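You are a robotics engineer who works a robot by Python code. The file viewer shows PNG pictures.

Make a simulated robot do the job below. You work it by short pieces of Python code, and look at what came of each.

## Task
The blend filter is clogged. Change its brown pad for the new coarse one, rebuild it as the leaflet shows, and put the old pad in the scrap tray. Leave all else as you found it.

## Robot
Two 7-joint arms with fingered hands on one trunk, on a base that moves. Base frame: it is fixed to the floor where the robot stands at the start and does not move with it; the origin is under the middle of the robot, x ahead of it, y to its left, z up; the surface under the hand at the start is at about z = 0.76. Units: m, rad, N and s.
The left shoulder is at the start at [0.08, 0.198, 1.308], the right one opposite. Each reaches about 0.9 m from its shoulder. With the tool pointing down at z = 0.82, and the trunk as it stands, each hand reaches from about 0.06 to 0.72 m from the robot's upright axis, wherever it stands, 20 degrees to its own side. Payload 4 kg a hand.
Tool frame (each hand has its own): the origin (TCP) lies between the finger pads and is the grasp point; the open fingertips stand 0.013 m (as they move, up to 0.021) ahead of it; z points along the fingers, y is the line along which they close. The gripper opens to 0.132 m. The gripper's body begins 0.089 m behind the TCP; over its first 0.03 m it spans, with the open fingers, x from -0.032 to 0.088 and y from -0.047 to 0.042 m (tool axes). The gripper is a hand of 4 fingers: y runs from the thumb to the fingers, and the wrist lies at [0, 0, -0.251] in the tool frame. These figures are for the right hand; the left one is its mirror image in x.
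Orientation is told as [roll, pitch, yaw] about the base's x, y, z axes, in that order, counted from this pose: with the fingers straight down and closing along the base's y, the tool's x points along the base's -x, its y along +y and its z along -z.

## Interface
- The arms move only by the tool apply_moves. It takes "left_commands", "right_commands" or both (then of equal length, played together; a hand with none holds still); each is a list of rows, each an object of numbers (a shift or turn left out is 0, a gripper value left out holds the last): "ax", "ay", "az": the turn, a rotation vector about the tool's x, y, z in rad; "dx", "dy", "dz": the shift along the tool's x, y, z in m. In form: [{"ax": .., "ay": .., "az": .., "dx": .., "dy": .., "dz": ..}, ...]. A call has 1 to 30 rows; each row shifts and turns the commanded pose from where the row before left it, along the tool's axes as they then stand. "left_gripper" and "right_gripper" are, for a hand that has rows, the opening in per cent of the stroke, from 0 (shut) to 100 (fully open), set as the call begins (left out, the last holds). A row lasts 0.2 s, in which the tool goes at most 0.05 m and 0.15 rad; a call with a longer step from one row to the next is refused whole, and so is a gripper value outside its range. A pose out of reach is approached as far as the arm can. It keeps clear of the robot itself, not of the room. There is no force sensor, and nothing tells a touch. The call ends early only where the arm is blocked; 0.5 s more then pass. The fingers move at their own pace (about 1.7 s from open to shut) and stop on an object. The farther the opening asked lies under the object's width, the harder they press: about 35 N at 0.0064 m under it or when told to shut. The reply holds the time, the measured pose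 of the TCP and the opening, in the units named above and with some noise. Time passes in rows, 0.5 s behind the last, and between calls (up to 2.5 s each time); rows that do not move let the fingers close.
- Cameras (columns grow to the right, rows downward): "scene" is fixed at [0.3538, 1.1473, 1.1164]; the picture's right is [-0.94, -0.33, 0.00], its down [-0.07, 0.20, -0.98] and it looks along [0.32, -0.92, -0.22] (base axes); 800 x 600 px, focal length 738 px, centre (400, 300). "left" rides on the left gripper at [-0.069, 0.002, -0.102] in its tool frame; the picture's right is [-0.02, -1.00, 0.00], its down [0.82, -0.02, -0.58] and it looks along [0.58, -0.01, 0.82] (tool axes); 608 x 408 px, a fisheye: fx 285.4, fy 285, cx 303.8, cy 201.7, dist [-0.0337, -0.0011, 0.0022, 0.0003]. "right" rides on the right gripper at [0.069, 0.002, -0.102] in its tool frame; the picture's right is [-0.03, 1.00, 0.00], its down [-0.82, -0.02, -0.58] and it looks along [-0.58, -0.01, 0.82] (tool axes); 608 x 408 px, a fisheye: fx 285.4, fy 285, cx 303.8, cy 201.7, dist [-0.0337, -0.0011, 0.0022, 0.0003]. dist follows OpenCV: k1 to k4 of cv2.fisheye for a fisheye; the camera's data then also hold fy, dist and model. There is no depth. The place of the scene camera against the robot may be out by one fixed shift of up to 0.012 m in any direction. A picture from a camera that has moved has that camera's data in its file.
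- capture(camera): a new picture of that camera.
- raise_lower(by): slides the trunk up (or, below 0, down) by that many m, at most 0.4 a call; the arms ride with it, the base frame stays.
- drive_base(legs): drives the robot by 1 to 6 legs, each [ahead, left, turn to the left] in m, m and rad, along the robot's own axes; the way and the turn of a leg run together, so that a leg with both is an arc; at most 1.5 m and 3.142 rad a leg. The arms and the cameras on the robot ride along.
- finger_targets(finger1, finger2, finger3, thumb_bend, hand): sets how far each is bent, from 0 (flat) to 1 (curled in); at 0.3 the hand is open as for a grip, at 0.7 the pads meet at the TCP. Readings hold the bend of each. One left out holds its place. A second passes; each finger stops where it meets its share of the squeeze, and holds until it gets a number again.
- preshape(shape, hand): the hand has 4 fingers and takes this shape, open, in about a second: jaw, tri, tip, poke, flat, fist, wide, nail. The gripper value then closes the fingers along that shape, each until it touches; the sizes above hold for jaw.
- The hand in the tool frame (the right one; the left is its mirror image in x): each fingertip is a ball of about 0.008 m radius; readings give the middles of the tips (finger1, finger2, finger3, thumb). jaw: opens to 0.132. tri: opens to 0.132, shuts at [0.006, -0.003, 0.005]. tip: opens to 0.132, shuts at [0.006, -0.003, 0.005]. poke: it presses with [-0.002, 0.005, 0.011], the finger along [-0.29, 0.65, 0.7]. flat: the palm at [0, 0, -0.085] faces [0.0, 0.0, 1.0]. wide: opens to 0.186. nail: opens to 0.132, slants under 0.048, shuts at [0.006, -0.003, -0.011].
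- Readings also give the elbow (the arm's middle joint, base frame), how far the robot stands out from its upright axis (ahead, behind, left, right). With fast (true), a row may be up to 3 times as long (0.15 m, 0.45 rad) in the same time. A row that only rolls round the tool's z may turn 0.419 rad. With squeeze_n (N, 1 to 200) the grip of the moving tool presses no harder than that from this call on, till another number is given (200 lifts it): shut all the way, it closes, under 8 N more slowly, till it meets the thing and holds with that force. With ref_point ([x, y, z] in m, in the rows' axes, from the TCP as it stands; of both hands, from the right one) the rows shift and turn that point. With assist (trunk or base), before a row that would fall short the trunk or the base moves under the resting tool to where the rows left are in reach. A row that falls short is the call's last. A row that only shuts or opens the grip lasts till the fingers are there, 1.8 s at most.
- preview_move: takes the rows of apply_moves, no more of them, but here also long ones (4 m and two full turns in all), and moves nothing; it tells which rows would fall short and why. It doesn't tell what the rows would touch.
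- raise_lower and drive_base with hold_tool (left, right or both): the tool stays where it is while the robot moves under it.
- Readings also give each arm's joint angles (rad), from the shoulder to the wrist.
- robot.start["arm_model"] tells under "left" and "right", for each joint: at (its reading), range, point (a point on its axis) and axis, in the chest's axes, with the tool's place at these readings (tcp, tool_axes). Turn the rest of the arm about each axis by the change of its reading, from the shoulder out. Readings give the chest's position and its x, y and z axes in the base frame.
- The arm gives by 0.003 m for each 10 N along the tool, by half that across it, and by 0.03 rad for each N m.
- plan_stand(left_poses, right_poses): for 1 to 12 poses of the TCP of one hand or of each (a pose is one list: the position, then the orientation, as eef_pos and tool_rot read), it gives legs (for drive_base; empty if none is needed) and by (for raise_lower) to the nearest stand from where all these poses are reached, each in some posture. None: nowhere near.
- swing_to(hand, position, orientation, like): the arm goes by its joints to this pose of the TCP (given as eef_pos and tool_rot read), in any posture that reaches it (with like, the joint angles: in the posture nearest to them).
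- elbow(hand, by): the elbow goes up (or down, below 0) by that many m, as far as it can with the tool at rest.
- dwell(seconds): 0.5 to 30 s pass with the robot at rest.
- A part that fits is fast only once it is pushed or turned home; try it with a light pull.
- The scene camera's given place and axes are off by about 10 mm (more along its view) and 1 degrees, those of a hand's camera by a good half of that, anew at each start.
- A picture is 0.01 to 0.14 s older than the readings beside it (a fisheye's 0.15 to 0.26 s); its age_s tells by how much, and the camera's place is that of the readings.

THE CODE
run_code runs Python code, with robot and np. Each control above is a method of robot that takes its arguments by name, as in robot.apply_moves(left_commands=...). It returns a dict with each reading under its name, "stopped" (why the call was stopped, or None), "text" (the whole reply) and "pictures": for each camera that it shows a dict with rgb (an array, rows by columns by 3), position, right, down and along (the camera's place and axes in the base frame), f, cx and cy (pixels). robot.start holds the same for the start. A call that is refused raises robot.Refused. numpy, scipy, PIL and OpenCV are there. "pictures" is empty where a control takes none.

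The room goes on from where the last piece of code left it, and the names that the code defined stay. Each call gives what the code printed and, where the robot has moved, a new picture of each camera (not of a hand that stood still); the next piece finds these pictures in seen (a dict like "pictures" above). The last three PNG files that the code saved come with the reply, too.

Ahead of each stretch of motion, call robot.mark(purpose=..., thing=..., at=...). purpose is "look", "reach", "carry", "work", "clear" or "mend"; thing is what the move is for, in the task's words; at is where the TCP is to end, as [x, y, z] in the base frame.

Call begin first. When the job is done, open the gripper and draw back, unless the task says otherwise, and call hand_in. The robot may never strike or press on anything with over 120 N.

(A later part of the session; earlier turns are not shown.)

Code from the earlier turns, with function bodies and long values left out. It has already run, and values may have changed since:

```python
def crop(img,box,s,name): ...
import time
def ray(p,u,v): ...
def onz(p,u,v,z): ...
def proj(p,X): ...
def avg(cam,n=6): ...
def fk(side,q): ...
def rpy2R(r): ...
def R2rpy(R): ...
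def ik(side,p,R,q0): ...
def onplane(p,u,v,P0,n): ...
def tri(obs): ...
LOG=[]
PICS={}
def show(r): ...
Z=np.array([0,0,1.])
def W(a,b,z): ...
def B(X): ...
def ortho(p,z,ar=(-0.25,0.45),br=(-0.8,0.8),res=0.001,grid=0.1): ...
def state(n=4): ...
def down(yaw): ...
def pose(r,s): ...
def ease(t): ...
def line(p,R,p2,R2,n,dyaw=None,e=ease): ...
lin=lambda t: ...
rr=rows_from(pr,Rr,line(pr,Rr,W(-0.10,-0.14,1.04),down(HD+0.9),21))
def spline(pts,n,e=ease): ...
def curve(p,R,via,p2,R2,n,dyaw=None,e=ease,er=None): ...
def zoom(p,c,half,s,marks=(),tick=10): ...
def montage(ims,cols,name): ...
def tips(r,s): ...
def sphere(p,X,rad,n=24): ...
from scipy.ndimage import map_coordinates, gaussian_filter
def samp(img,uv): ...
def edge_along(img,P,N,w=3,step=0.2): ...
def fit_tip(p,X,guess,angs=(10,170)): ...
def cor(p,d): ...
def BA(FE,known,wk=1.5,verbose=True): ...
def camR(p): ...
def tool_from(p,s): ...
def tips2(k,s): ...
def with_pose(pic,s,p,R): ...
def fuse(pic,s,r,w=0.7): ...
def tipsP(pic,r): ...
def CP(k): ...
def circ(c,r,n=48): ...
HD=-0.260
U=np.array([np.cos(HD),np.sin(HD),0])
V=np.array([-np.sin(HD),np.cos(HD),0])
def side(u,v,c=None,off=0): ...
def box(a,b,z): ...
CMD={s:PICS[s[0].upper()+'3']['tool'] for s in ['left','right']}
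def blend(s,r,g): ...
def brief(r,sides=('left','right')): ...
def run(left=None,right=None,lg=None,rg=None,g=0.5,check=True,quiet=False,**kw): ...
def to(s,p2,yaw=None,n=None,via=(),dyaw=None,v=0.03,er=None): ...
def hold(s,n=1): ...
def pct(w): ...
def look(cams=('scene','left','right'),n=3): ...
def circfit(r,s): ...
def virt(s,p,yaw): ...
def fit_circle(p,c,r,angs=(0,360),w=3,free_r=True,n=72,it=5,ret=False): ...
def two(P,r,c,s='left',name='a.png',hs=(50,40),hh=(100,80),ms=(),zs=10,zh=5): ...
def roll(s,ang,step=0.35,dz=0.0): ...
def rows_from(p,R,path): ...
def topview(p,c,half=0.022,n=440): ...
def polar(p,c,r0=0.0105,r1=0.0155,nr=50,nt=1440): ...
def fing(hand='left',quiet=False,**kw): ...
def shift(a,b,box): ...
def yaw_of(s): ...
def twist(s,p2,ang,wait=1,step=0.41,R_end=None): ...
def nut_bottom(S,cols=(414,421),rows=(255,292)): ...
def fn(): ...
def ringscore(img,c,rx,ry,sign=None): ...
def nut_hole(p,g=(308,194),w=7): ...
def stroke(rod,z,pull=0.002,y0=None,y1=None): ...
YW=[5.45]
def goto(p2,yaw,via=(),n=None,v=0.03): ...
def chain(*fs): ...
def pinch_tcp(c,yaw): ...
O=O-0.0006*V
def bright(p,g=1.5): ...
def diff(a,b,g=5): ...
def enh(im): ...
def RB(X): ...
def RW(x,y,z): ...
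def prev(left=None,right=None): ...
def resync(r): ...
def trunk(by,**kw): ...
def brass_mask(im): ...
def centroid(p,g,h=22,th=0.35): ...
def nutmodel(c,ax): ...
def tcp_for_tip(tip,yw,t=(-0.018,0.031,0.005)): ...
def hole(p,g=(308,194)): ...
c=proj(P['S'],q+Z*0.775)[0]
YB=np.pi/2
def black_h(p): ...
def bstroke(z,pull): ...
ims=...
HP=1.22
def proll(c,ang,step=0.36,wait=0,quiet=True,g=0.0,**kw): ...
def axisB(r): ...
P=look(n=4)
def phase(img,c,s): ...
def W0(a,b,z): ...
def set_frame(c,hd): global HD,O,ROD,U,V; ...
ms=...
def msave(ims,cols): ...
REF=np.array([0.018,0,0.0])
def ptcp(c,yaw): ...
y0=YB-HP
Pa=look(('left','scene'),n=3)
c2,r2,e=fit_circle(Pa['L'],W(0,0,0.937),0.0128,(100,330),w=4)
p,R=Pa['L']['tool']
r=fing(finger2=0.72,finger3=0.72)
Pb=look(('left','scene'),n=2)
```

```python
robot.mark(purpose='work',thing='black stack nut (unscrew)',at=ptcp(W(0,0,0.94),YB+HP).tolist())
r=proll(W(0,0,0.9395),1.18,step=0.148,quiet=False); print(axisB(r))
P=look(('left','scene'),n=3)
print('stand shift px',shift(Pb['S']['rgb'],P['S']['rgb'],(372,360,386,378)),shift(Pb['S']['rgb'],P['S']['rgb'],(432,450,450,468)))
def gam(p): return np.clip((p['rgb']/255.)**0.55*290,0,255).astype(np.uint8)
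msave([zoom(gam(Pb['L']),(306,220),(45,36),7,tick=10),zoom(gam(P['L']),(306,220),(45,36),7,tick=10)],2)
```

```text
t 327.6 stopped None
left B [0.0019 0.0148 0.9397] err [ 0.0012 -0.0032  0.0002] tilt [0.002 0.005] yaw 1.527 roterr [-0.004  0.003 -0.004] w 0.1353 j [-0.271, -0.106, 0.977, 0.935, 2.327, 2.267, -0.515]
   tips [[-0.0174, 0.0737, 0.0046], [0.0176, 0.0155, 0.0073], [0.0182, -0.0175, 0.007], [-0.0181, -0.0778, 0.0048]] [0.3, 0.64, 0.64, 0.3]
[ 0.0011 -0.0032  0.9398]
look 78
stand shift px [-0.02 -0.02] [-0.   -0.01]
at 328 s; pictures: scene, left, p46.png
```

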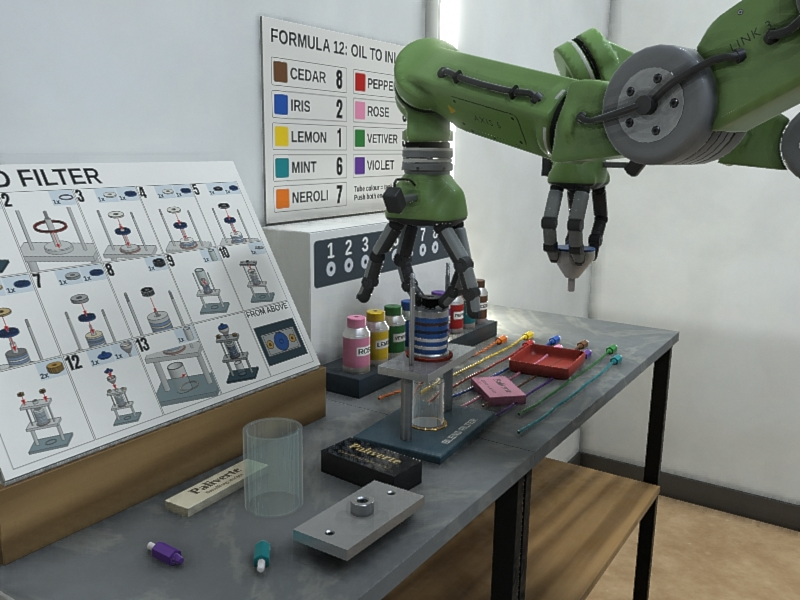

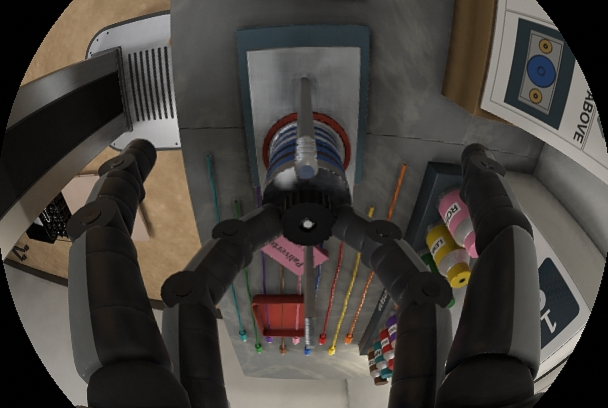

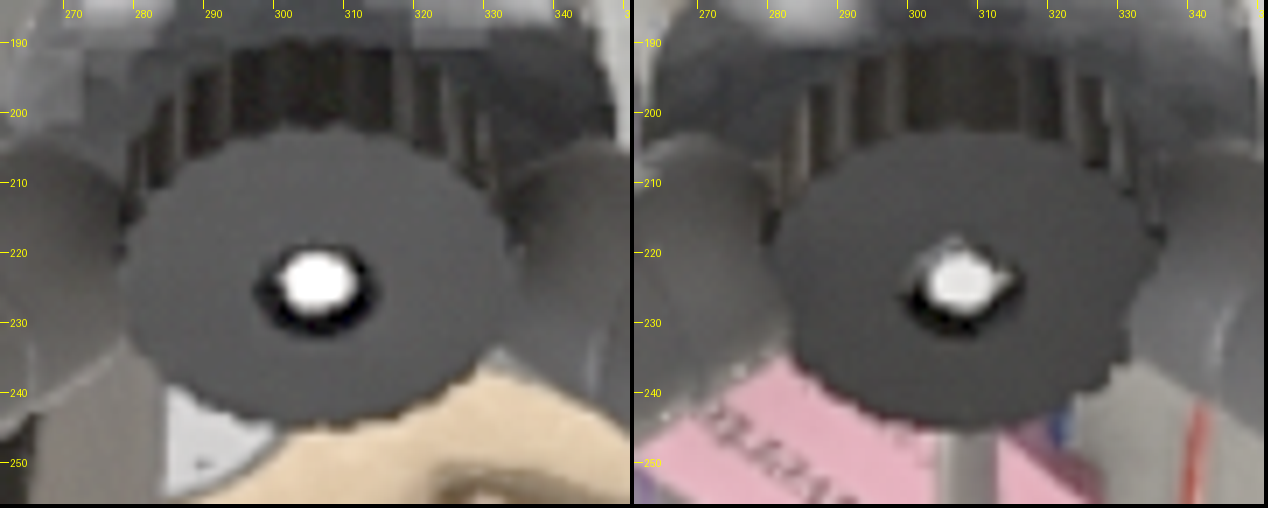

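```python
def tooth_phase(p,g,z=0.937,rad=0.0128):
    """phase of the 24 teeth in degrees (0..15), counted in the bench's frame and in the tool's"""
    c=onz(p,*g,z); R=p['tool'][1]; y=(R2rpy(R)[2]-HD)
    t=y+np.radians(np.linspace(180-50,180+50,400)); rr=np.linspace(rad-0.0008,rad+0.0008,7)
    X=c+rr[:,None,None]*(np.cos(t)[None,:,None]*U+np.sin(t)[None,:,None]*V)
    v=np.log(samp(p['rgb'],proj(p,X.reshape(-1,3))).mean(1)+10).reshape(7,-1).mean(0); v=v-gaussian_filter(v,25); v=np.clip(v,-2*v.std(),2*v.std())
    zc=(-v*np.exp(1j*24*t)).mean(); ph=np.degrees(np.angle(zc))/24
    return round(ph%15,1),round((ph-np.degrees(y))%15,1),round(abs(zc)/v.std(),2)
print(tooth_phase(Pa['L'],(308.2,225.9)),tooth_phase(Pb['L'],(306.2,225.6)),tooth_phase(P['L'],(307.8,225.7)))
msave([zoom(gam(Pb['L']),(306,240),(30,10),16,tick=5),zoom(gam(P['L']),(308,240),(30,10),16,tick=5)],1)
```

```text
(np.float64(13.4), np.float64(8.3), np.float64(0.57)) (np.float64(14.2), np.float64(9.1), np.float64(0.52)) (np.float64(0.2), np.float64(2.7), np.float64(0.56))
at 328 s; pictures: p47.png
```

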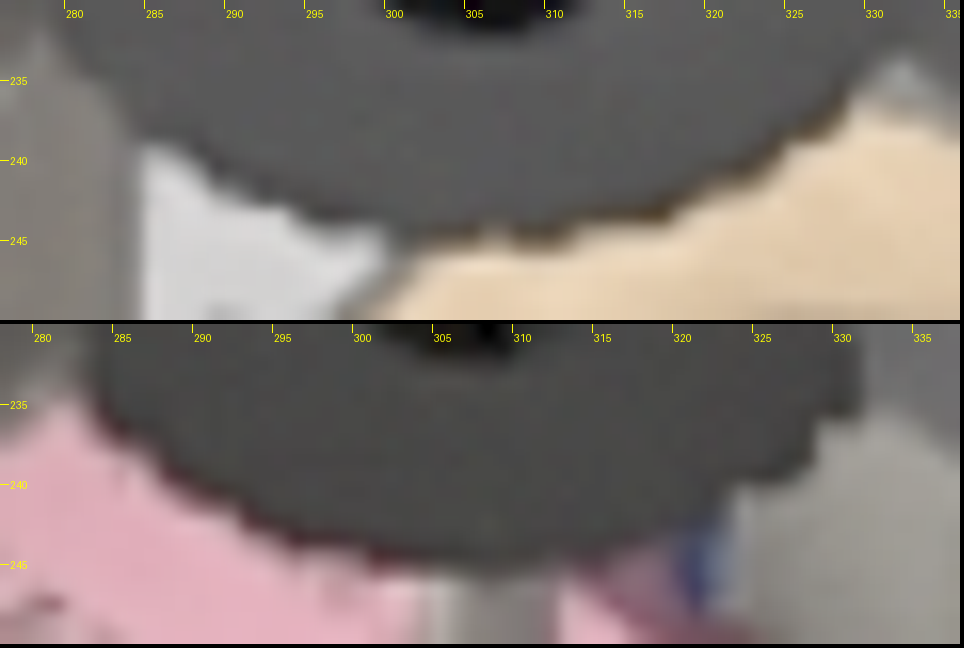

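```python
r=proll(W(0,0,0.9395),1.18,step=0.148,quiet=False); print(axisB(r))
P2=look(('left','scene'),n=3)
print('stand shift px',shift(Pb['S']['rgb'],P2['S']['rgb'],(372,360,386,378)),shift(Pb['S']['rgb'],P2['S']['rgb'],(432,450,450,468)))
def tipblob(p,g,h=14):
    G=p['rgb'].astype(float).mean(2); x0,y0=int(g[0])-h,int(g[1])-h//2-2; sub=G[y0:y0+h+4,x0:x0+2*h]; yy,xx=np.mgrid[y0:y0+h+4,x0:x0+2*h]
    m=(sub>(np.percentile(sub,97)+np.median(sub))/2)*1.0; return np.array([(xx*m).sum(),(yy*m).sum()])/m.sum()+0.5
t=tipblob(P2['L'],(307,225)); print(t,tooth_phase(P2['L'],t+[0,1.4]))
msave([zoom(gam(P['L']),(306,222),(45,32),7,tick=10),zoom(gam(P2['L']),(306,222),(45,32),7,tick=10)],2)
```

```text
t 329.7 stopped None
left B [-0.011   0.0069  0.9418] err [ 0.0053 -0.0006  0.0023] tilt [-0.004  0.01 ] yaw 2.701 roterr [-0.002 -0.011 -0.01 ] w 0.1353 j [-0.309, -0.084, 0.817, 1.15, 2.241, 2.381, 0.62]
   tips [[-0.0174, 0.0737, 0.0046], [0.0179, 0.0142, 0.0067], [0.0181, -0.0144, 0.0062], [-0.0181, -0.0778, 0.0048]] [0.3, 0.65, 0.66, 0.3]
[ 0.0053 -0.0008  0.942 ]
look 79
stand shift px [ 1.84 -1.51] [0.67 0.26]
[308.5  232.86] (np.float64(13.9), np.float64(9.1), np.float64(0.16))
at 330 s; pictures: scene, left, p48.png
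```

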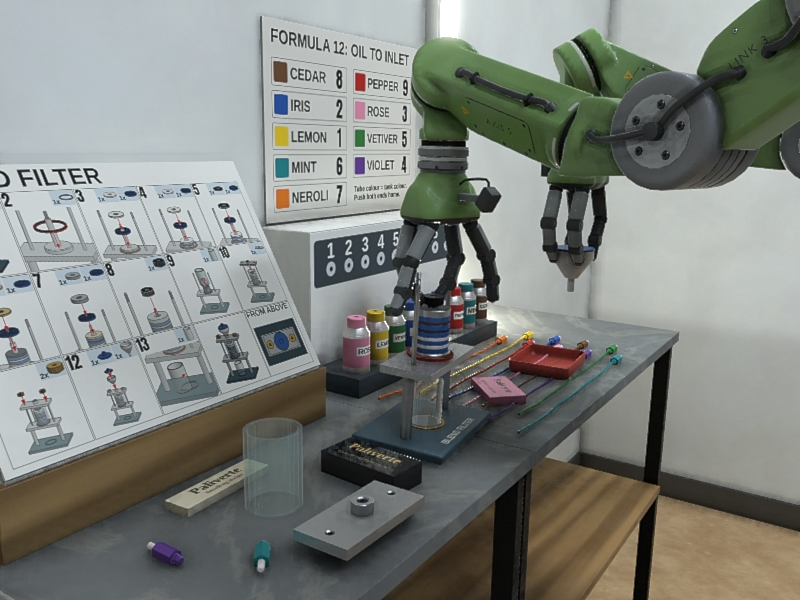

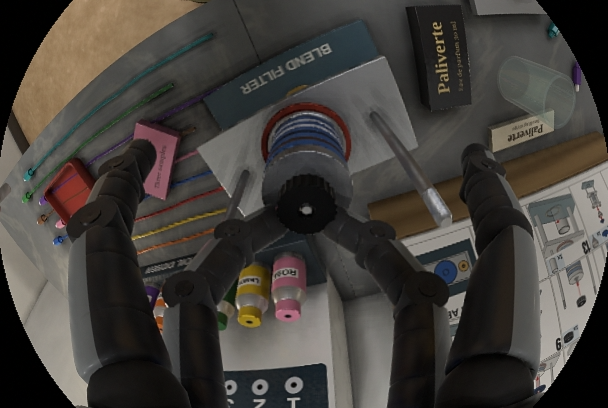

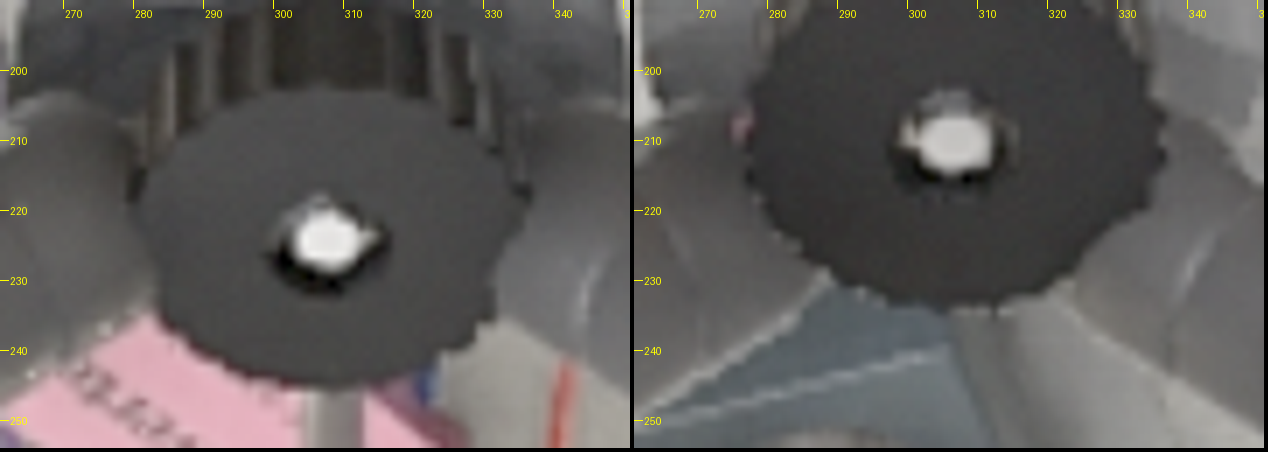

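```python
robot.mark(purpose="clear", thing="black nut", at=[float(v) for v in W(0,0,0.9395)])
r=fing(finger2=0.58,finger3=0.58)
print(r['text'])
import inspect
```

```text
t 331.0 stopped None
left B [-0.0161  0.0081  0.939 ] err [ 0.0003  0.0006 -0.0005] tilt [0. 0.] yaw 2.714 roterr [0.    0.    0.003] w 0.1338 j [-0.307, -0.084, 0.813, 1.143, 2.241, 2.389, 0.625]
   tips [[-0.0174, 0.0737, 0.0046], [0.0186, 0.0302, 0.0057], [0.0179, -0.0298, 0.0054], [-0.0188, -0.0749, 0.0052]] [0.3, 0.57, 0.57, 0.32]
t: 331.0
left_eef_pos: [0.5913, 0.2946, 0.939]
left_tool_rot: [0.0, 0.0, 2.552]
left_grip_width: 0.1338
left_shape: fingers
left_bend: [0.3, 0.57, 0.57, 0.32]
left_fingertips: [[-0.0174, 0.0737, 0.0046], [0.0186, 0.0302, 0.0057], [0.0179, -0.0298, 0.0054], [-0.0188, -0.0749, 0.0052]]
left_joint angles: [-0.307, -0.084, 0.813, 1.143, 2.241, 2.389, 0.625]
left_elbow: [0.333, 0.454, 1.137]
right_eef_pos: [0.4545, 0.0894, 0.9772]
right_tool_rot: [0.004, 0.002, -0.259]
right_grip_width: 0.0364
right_shape: jaw
right_bend: [0.6, 0.6, 0.6, 0.59]
right_fingertips: [[0.0186, 0.0247, 0.0045], [-0.0183, 0.0252, 0.0045], [-0.0171, -0.0244, 0.0037], [0.0188, -0.0245, 0.0035]]
right_joint angles: [-0.105, -0.51, 1.045, 1.478, 1.998, 2.695, 0.553]
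right_elbow: [0.1661, 0.1285, 1.1319]
trunk travel left (down, up): [-0.809, 0.031]
robot x, y, heading: [0.0966, 0.3459, -0.237]
stands out: [0.547, 0.275, 0.283, 0.275]
chest position: [0.104, 0.343, 1.403]
chest axes: [[0.9715, -0.2372, -0.0015], [0.2372, 0.9715, 0.0002], [0.0014, -0.0005, 1.0]]
at 331 s; pictures: scene, left
```

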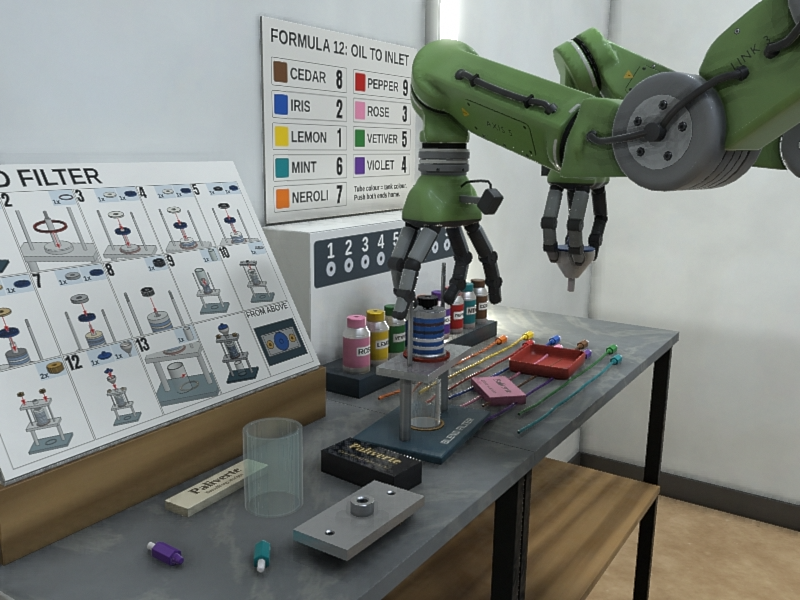

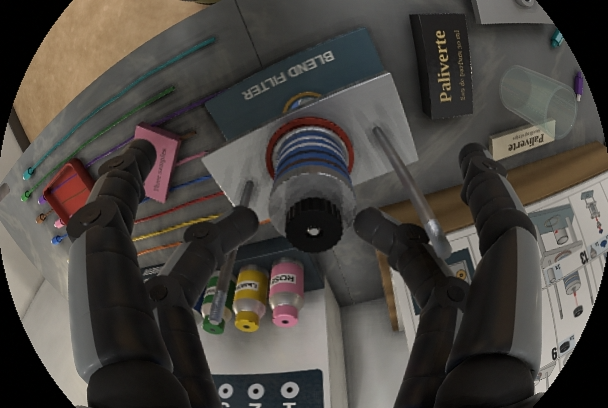

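```python
P=look(('scene','left'),n=5)
print(P.keys(), list(PICS.keys())[-6:])
S=P['S'];L=P['L']
print(S.keys())
print('O',O,'HD',HD)
for nm,pt in [('nuttop',W(0,0,0.937)),('rodL',W(0,0.048,0.973)),('rodR',W(0,-0.048,0.973))]:
    print(nm, proj(S,pt), proj(L,pt))
ims=[zoom(S,proj(S,W(0,0,0.92)),50,8,marks=[proj(S,W(0,0,0.937)),proj(S,W(0,0.048,0.973)),proj(S,W(0,-0.048,0.973))]),
     zoom(L,proj(L,W(0,0,0.93)),50,8,marks=[proj(L,W(0,0,0.937))])]
msave(ims,2)
ims=[zoom(S,(150,310),70,6),zoom(S,(80,320),70,6)]
msave(ims,2)
```

```text
look 80
dict_keys(['S', 'L']) ['L78', 'S78', 'L79', 'S79', 'S80', 'L80']
dict_keys(['position', 'right', 'down', 'along', 'f', 'cx', 'cy', 'age_s', 'rgb'])
O [0.60586656 0.2839947  0.        ] HD -0.16183356066294824
nuttop [[430.80956316 296.95565927]] [[303.92073047 227.81162136]]
rodL [[413.64856882 273.73654604]] [[433.24346532 250.5700867 ]]
rodR [[447.97580427 262.81593208]] [[203.04445339 313.63912522]]
Traceback (most recent call last):
  File "code89", line 8, in <module>
    ims=[zoom(S,proj(S,W(0,0,0.92)),50,8,marks=[proj(S,W(0,0,0.937)),proj(S,W(0,0.048,0.973)),proj(S,W(0,-0.048,0.973))]),
         ~~~~^^^^^^^^^^^^^^^^^^^^^^^^^^^^^^^^^^^^^^^^^^^^^^^^^^^^^^^^^^^^^^^^^^^^^^^^^^^^^^^^^^^^^^^^^^^^^^^^^^^^^^^^^^^^
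  File "code12", line 6, in zoom
    x0,y0=int(round(c[0]))-hw,int(round(c[1]))-hh
              ~~~~~^^^^^^
TypeError: type numpy.ndarray doesn't define __round__ method
at 331 s; pictures: none, as the robot has not moved
```

```python
def pj(p,X): return np.array(proj(p,X)).reshape(-1)[:2]
ims=[zoom(S,pj(S,W(0,0,0.92)),50,8,marks=[pj(S,W(0,0,0.937)),pj(S,W(0,0.048,0.973)),pj(S,W(0,-0.048,0.973))]),
     zoom(L,pj(L,W(0,0,0.93)),50,8,marks=[pj(L,W(0,0,0.937))])]
msave(ims,2)
ims=[zoom(S,(150,310),70,6),zoom(S,(80,320),70,6)]
msave(ims,2)
```

```text
at 331 s; pictures: p49.png, p50.png
```

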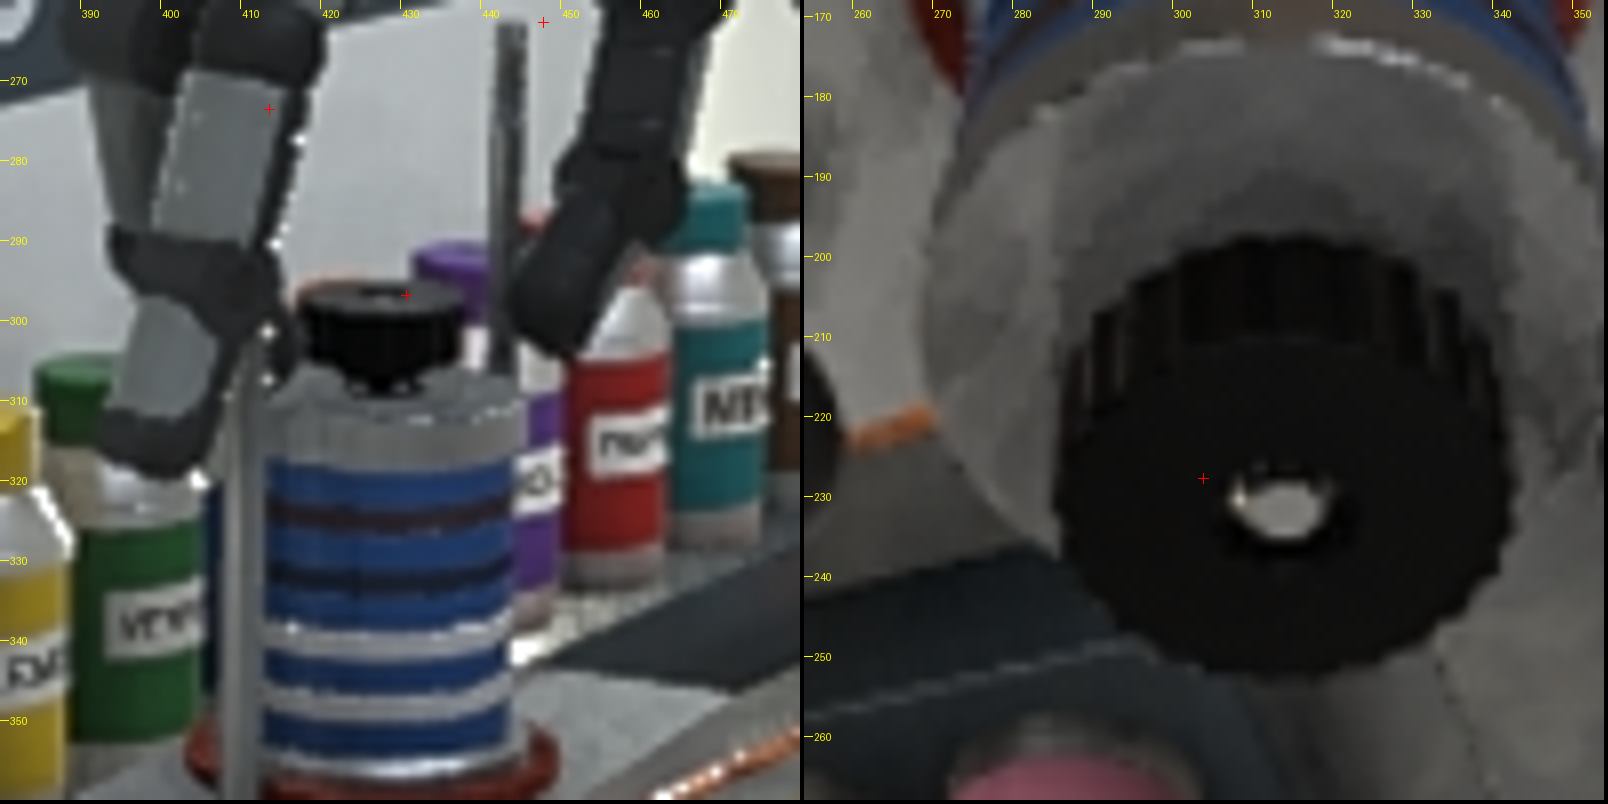

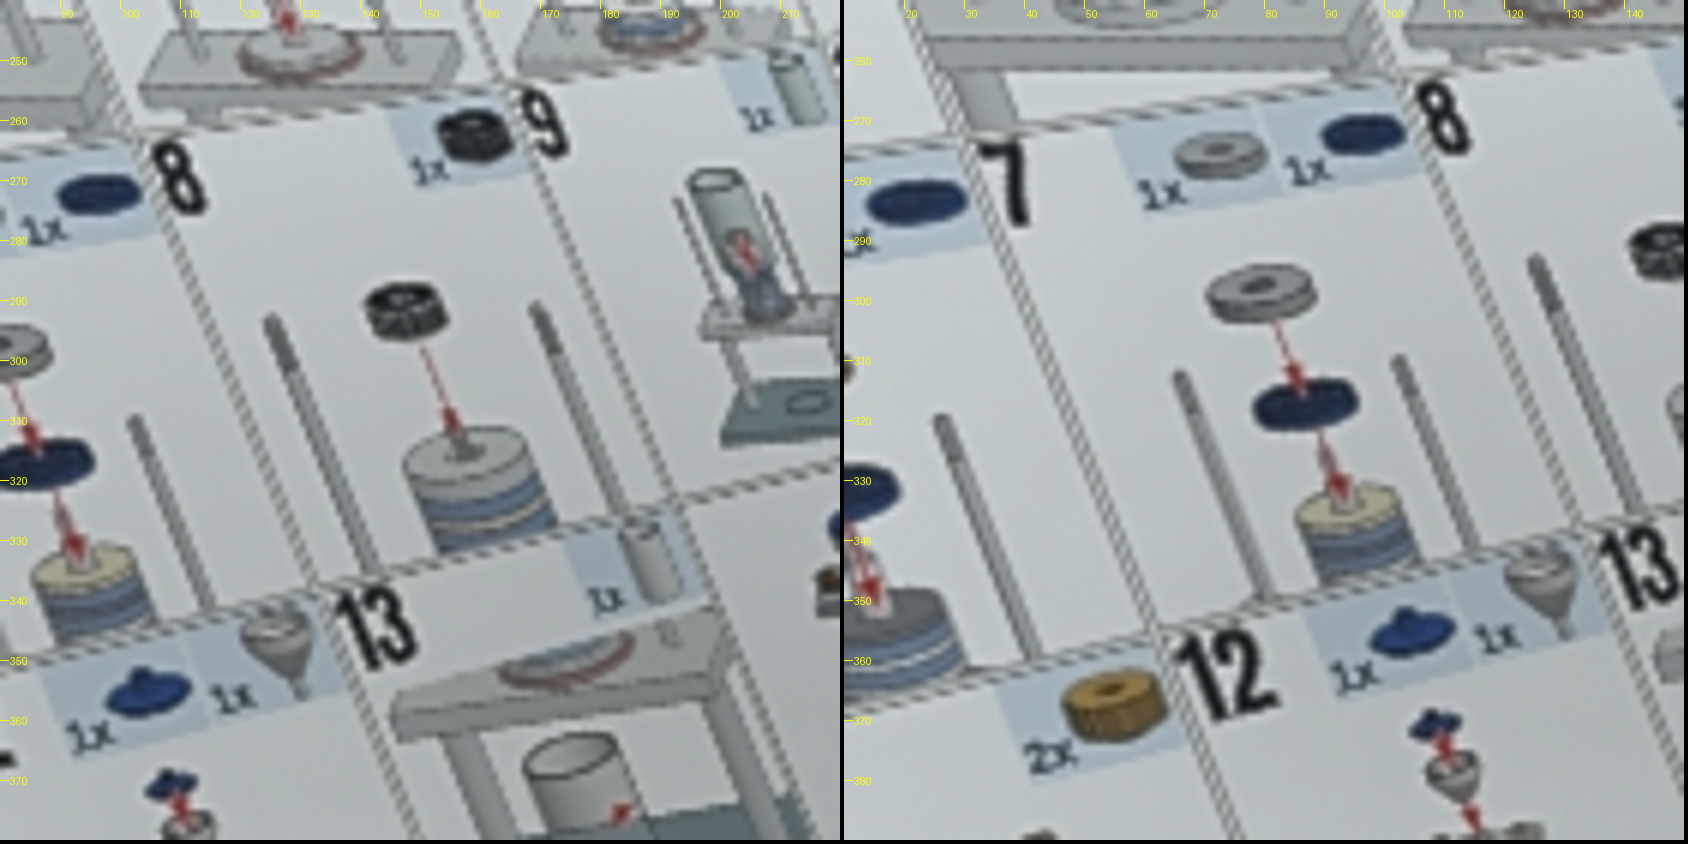

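```python
ims=[zoom(L,(435,243),25,12),zoom(L,(214,315),25,12),zoom(S,(444,268),25,12),zoom(S,(412,345),50,6)]
msave(ims,2)
```

```text
at 331 s; pictures: p51.png
```

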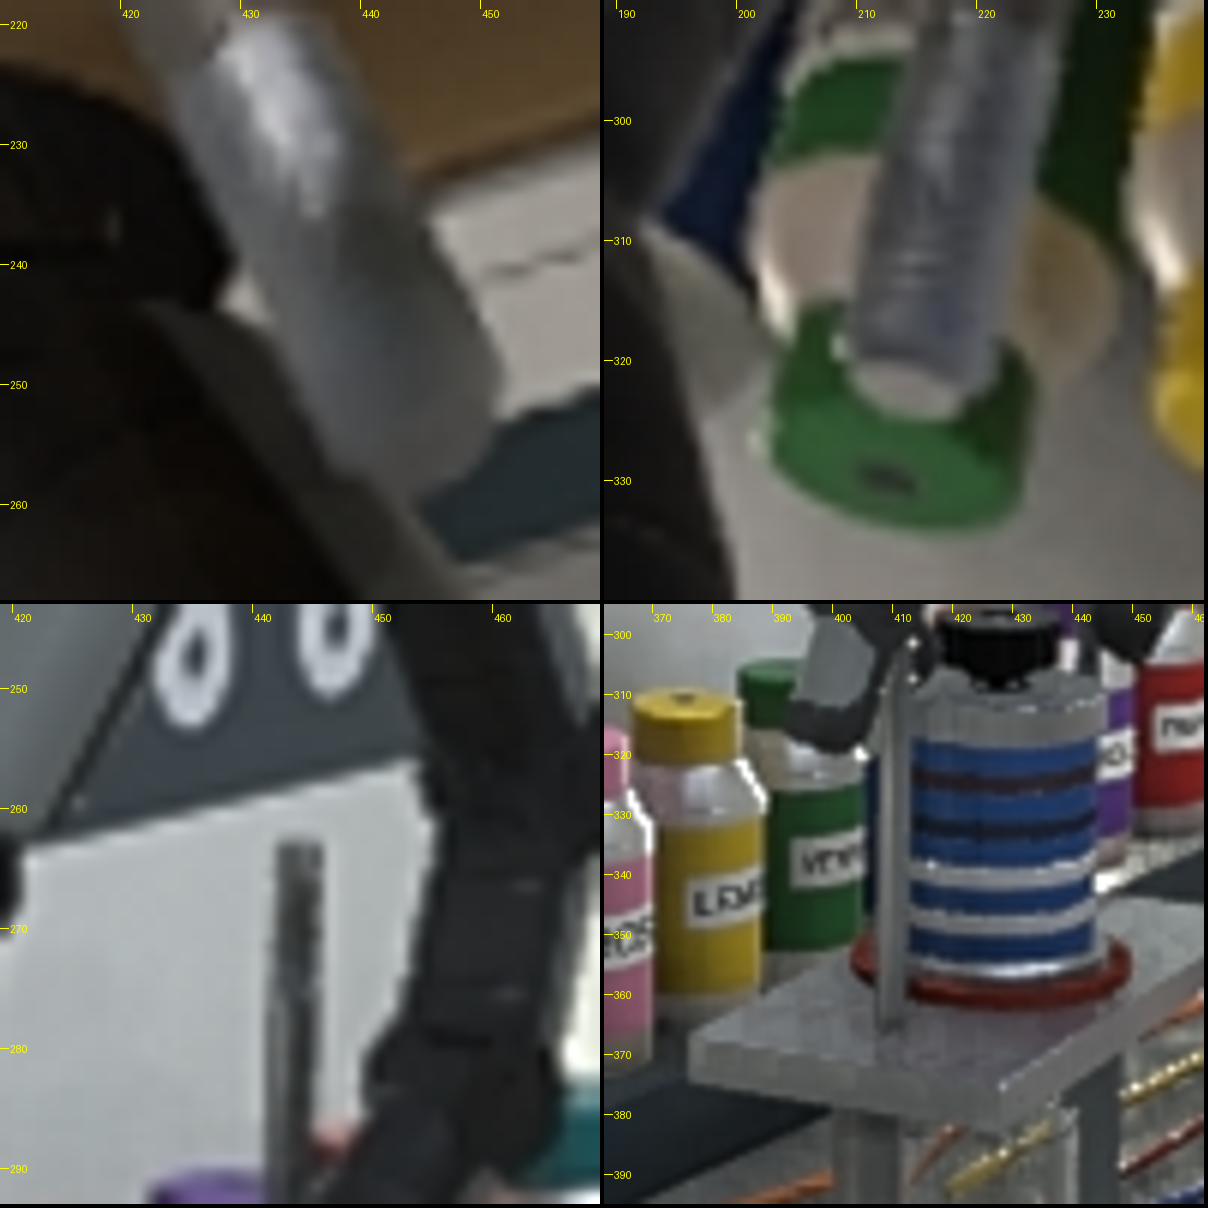

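```python
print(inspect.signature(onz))
def oz(p,uv,z): return np.array(onz(p,uv,z)).reshape(-1)[:3]
rR=tri([(L,(214.3,322.3)),(S,(444,262.8))]); print('rodR',rR, B(rR[0]) if isinstance(rR,tuple) else B(rR))
sp=tri([(L,(313.8,231.7)),(S,(427.5,296.6))]); print('spindle',sp, B(sp[0]) if isinstance(sp,tuple) else B(sp))
print('rodL onz',B(oz(L,(446,255.5),0.973)), 'rodR onz',B(oz(L,(214.3,322.3),0.973)), 'sp', B(oz(L,(313.8,231.7),0.9361)))
print('rodL base', B(oz(S,(409.5,366.5),0.8605)))
c,rr=fit_circle(L,oz(L,(313.8,231.7),0.937),0.0128,angs=(0,360),w=3)[:2]
print(B(c),rr)
```

```text
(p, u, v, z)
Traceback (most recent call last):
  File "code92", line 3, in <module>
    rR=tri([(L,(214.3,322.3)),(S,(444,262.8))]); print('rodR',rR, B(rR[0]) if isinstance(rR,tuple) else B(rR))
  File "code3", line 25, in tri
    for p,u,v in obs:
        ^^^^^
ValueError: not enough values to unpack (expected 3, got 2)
at 331 s; pictures: none, as the robot has not moved
```

```python
def oz(p,uv,z): return np.array(onz(p,uv[0],uv[1],z)).reshape(-1)[:3]
def tr(*obs):
    t=tri([(p,uv[0],uv[1]) for p,uv in obs])
    return t
rR=tr((L,(214.3,322.3)),(S,(444,262.8))); print('rodR',rR)
sp=tr((L,(313.8,231.7)),(S,(427.5,296.6))); print('spindle',sp)
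for t in (rR,sp):
    print(B(t[0]) if isinstance(t,tuple) else B(t))
print('rodL onz',B(oz(L,(446,255.5),0.973)), 'rodR onz',B(oz(L,(214.3,322.3),0.973)), 'sp', B(oz(L,(313.8,231.7),0.9361)))
print('rodL base', B(oz(S,(409.5,366.5),0.8605)))
res=fit_circle(L,oz(L,(313.8,231.7),0.937),0.0128,angs=(0,360),w=3)
print(res)
```

```text
rodR (array([0.60388751, 0.23735159, 0.97342618]), [array([-1. , -1.9]), array([-0.5, -0.5])])
spindle (array([0.60944132, 0.28687703, 0.93782681]), [array([-0.3, -0.4]), array([-0.1, -0.1])])
[ 0.00556232 -0.04635253  0.97342618]
[0.00306363 0.00342067 0.93782681]
rodL onz [0.00530122 0.05256154 0.973     ] rodR onz [ 0.00770675 -0.04758182  0.973     ] sp [0.00475031 0.00289552 0.9361    ]
rodL base [0.00232602 0.04888399 0.8605    ]
(array([0.61088457, 0.28646273, 0.937     ]), np.float64(0.013332809544761608), 0.39789935790713493)
at 331 s; pictures: none, as the robot has not moved
```

```python
cL=W(0.0046,0.0515,0); cR=W(0.0066,-0.047,0); cS=W(0.0047,0.003,0)
print(HD, np.arctan2(-(cL-cR)[0],(cL-cR)[1]))
for k in PICS:
    if k[0]=='L':
        p=CP(k)
        print(k, np.round(B(p['position']),3), end=' | ')
print()
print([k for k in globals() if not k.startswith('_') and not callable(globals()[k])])
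```

```text
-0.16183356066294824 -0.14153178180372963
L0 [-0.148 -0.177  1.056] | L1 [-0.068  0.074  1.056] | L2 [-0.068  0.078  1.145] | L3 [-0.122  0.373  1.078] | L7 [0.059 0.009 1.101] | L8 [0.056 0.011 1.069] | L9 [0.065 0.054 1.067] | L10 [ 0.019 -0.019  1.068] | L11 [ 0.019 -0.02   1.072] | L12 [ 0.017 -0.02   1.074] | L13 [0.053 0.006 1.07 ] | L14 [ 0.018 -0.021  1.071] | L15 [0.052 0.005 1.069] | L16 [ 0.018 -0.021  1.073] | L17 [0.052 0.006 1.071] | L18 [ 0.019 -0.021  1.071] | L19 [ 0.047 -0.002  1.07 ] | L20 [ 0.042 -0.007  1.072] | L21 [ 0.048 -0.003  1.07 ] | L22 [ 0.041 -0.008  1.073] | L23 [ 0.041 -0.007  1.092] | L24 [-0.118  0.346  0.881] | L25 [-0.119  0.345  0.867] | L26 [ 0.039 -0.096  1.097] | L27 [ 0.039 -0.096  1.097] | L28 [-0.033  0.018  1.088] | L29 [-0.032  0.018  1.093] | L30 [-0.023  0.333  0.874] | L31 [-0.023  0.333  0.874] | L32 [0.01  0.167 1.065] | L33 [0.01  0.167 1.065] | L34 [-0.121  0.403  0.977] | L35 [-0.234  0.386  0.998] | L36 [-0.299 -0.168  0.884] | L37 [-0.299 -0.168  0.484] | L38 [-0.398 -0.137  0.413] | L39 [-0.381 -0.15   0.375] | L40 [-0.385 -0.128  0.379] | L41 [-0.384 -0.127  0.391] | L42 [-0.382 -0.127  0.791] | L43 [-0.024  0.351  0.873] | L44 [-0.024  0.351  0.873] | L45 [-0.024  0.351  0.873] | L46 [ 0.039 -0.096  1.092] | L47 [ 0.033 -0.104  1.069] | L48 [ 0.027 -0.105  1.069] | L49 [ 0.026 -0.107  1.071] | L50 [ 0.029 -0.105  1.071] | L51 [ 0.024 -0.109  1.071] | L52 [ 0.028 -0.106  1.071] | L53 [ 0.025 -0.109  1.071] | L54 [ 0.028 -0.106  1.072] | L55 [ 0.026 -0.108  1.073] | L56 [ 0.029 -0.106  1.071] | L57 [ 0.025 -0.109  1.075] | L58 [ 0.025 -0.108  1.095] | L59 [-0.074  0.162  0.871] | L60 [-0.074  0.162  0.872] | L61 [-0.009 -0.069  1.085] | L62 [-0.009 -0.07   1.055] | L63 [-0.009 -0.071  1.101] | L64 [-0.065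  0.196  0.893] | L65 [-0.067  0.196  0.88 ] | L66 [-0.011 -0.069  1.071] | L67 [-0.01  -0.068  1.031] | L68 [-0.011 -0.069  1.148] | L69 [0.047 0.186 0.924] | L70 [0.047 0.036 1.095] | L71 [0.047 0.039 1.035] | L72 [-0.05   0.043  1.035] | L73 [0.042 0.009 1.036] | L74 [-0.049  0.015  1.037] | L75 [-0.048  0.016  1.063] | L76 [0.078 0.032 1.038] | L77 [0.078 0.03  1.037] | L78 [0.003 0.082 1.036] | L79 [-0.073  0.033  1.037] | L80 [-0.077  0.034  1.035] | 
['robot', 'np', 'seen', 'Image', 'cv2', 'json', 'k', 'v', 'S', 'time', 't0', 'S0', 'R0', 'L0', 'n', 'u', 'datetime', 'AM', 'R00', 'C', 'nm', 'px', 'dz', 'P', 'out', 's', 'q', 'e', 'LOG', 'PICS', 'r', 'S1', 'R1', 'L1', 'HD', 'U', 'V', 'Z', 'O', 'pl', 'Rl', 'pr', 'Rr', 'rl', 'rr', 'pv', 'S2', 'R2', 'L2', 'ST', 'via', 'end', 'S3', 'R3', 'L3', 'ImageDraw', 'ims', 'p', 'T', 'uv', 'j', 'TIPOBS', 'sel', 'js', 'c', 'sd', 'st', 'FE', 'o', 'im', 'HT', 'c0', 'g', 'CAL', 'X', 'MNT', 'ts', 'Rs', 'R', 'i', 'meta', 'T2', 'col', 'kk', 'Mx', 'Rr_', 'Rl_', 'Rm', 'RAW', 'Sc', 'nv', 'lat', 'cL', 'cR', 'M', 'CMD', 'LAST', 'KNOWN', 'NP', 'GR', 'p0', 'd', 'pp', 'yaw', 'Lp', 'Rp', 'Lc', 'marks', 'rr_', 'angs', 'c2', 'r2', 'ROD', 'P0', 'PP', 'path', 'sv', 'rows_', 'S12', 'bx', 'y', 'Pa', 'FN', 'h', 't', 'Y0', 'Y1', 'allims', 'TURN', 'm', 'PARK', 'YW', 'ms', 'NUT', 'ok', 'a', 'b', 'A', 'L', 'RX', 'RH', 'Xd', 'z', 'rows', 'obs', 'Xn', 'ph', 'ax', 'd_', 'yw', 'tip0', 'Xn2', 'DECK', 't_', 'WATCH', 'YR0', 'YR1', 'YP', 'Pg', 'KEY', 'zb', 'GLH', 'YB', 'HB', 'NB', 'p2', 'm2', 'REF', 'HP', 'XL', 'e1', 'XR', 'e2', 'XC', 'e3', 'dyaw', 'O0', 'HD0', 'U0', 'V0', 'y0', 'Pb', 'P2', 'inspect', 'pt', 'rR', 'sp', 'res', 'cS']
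at 331 s; pictures: none, as the robot has not moved
```

```python
print(type(LOG),len(LOG))
try:
    print(type(LOG[-1]), LOG[-1] if not isinstance(LOG[-1],dict) else list(LOG[-1].keys()))
except Exception as e: print(e)
ims=[]
for k in ['L50','L51','L72','L73','L74','L77','L78','L79']:
    p=CP(k); 
    q=dict(p); q['rgb']=(255*(np.asarray(p['rgb'],float)/255)**0.55).astype(np.uint8)
    ims.append(zoom(q,(308,205),60,4))
msave(ims,4)
```

```text
<class 'list'> 120
<class 'dict'> ['stopped', 'text', 't', 'left_eef_pos', 'left_tool_rot', 'left_grip_width', 'left_shape', 'left_bend', 'left_fingertips', 'left_joint angles', 'left_elbow', 'right_eef_pos', 'right_tool_rot', 'right_grip_width', 'right_shape', 'right_bend', 'right_fingertips', 'right_joint angles', 'right_elbow', 'trunk travel left (down, up)', 'robot x, y, heading', 'stands out', 'chest position', 'chest axes', 'pictures']
at 331 s; pictures: p52.png
```

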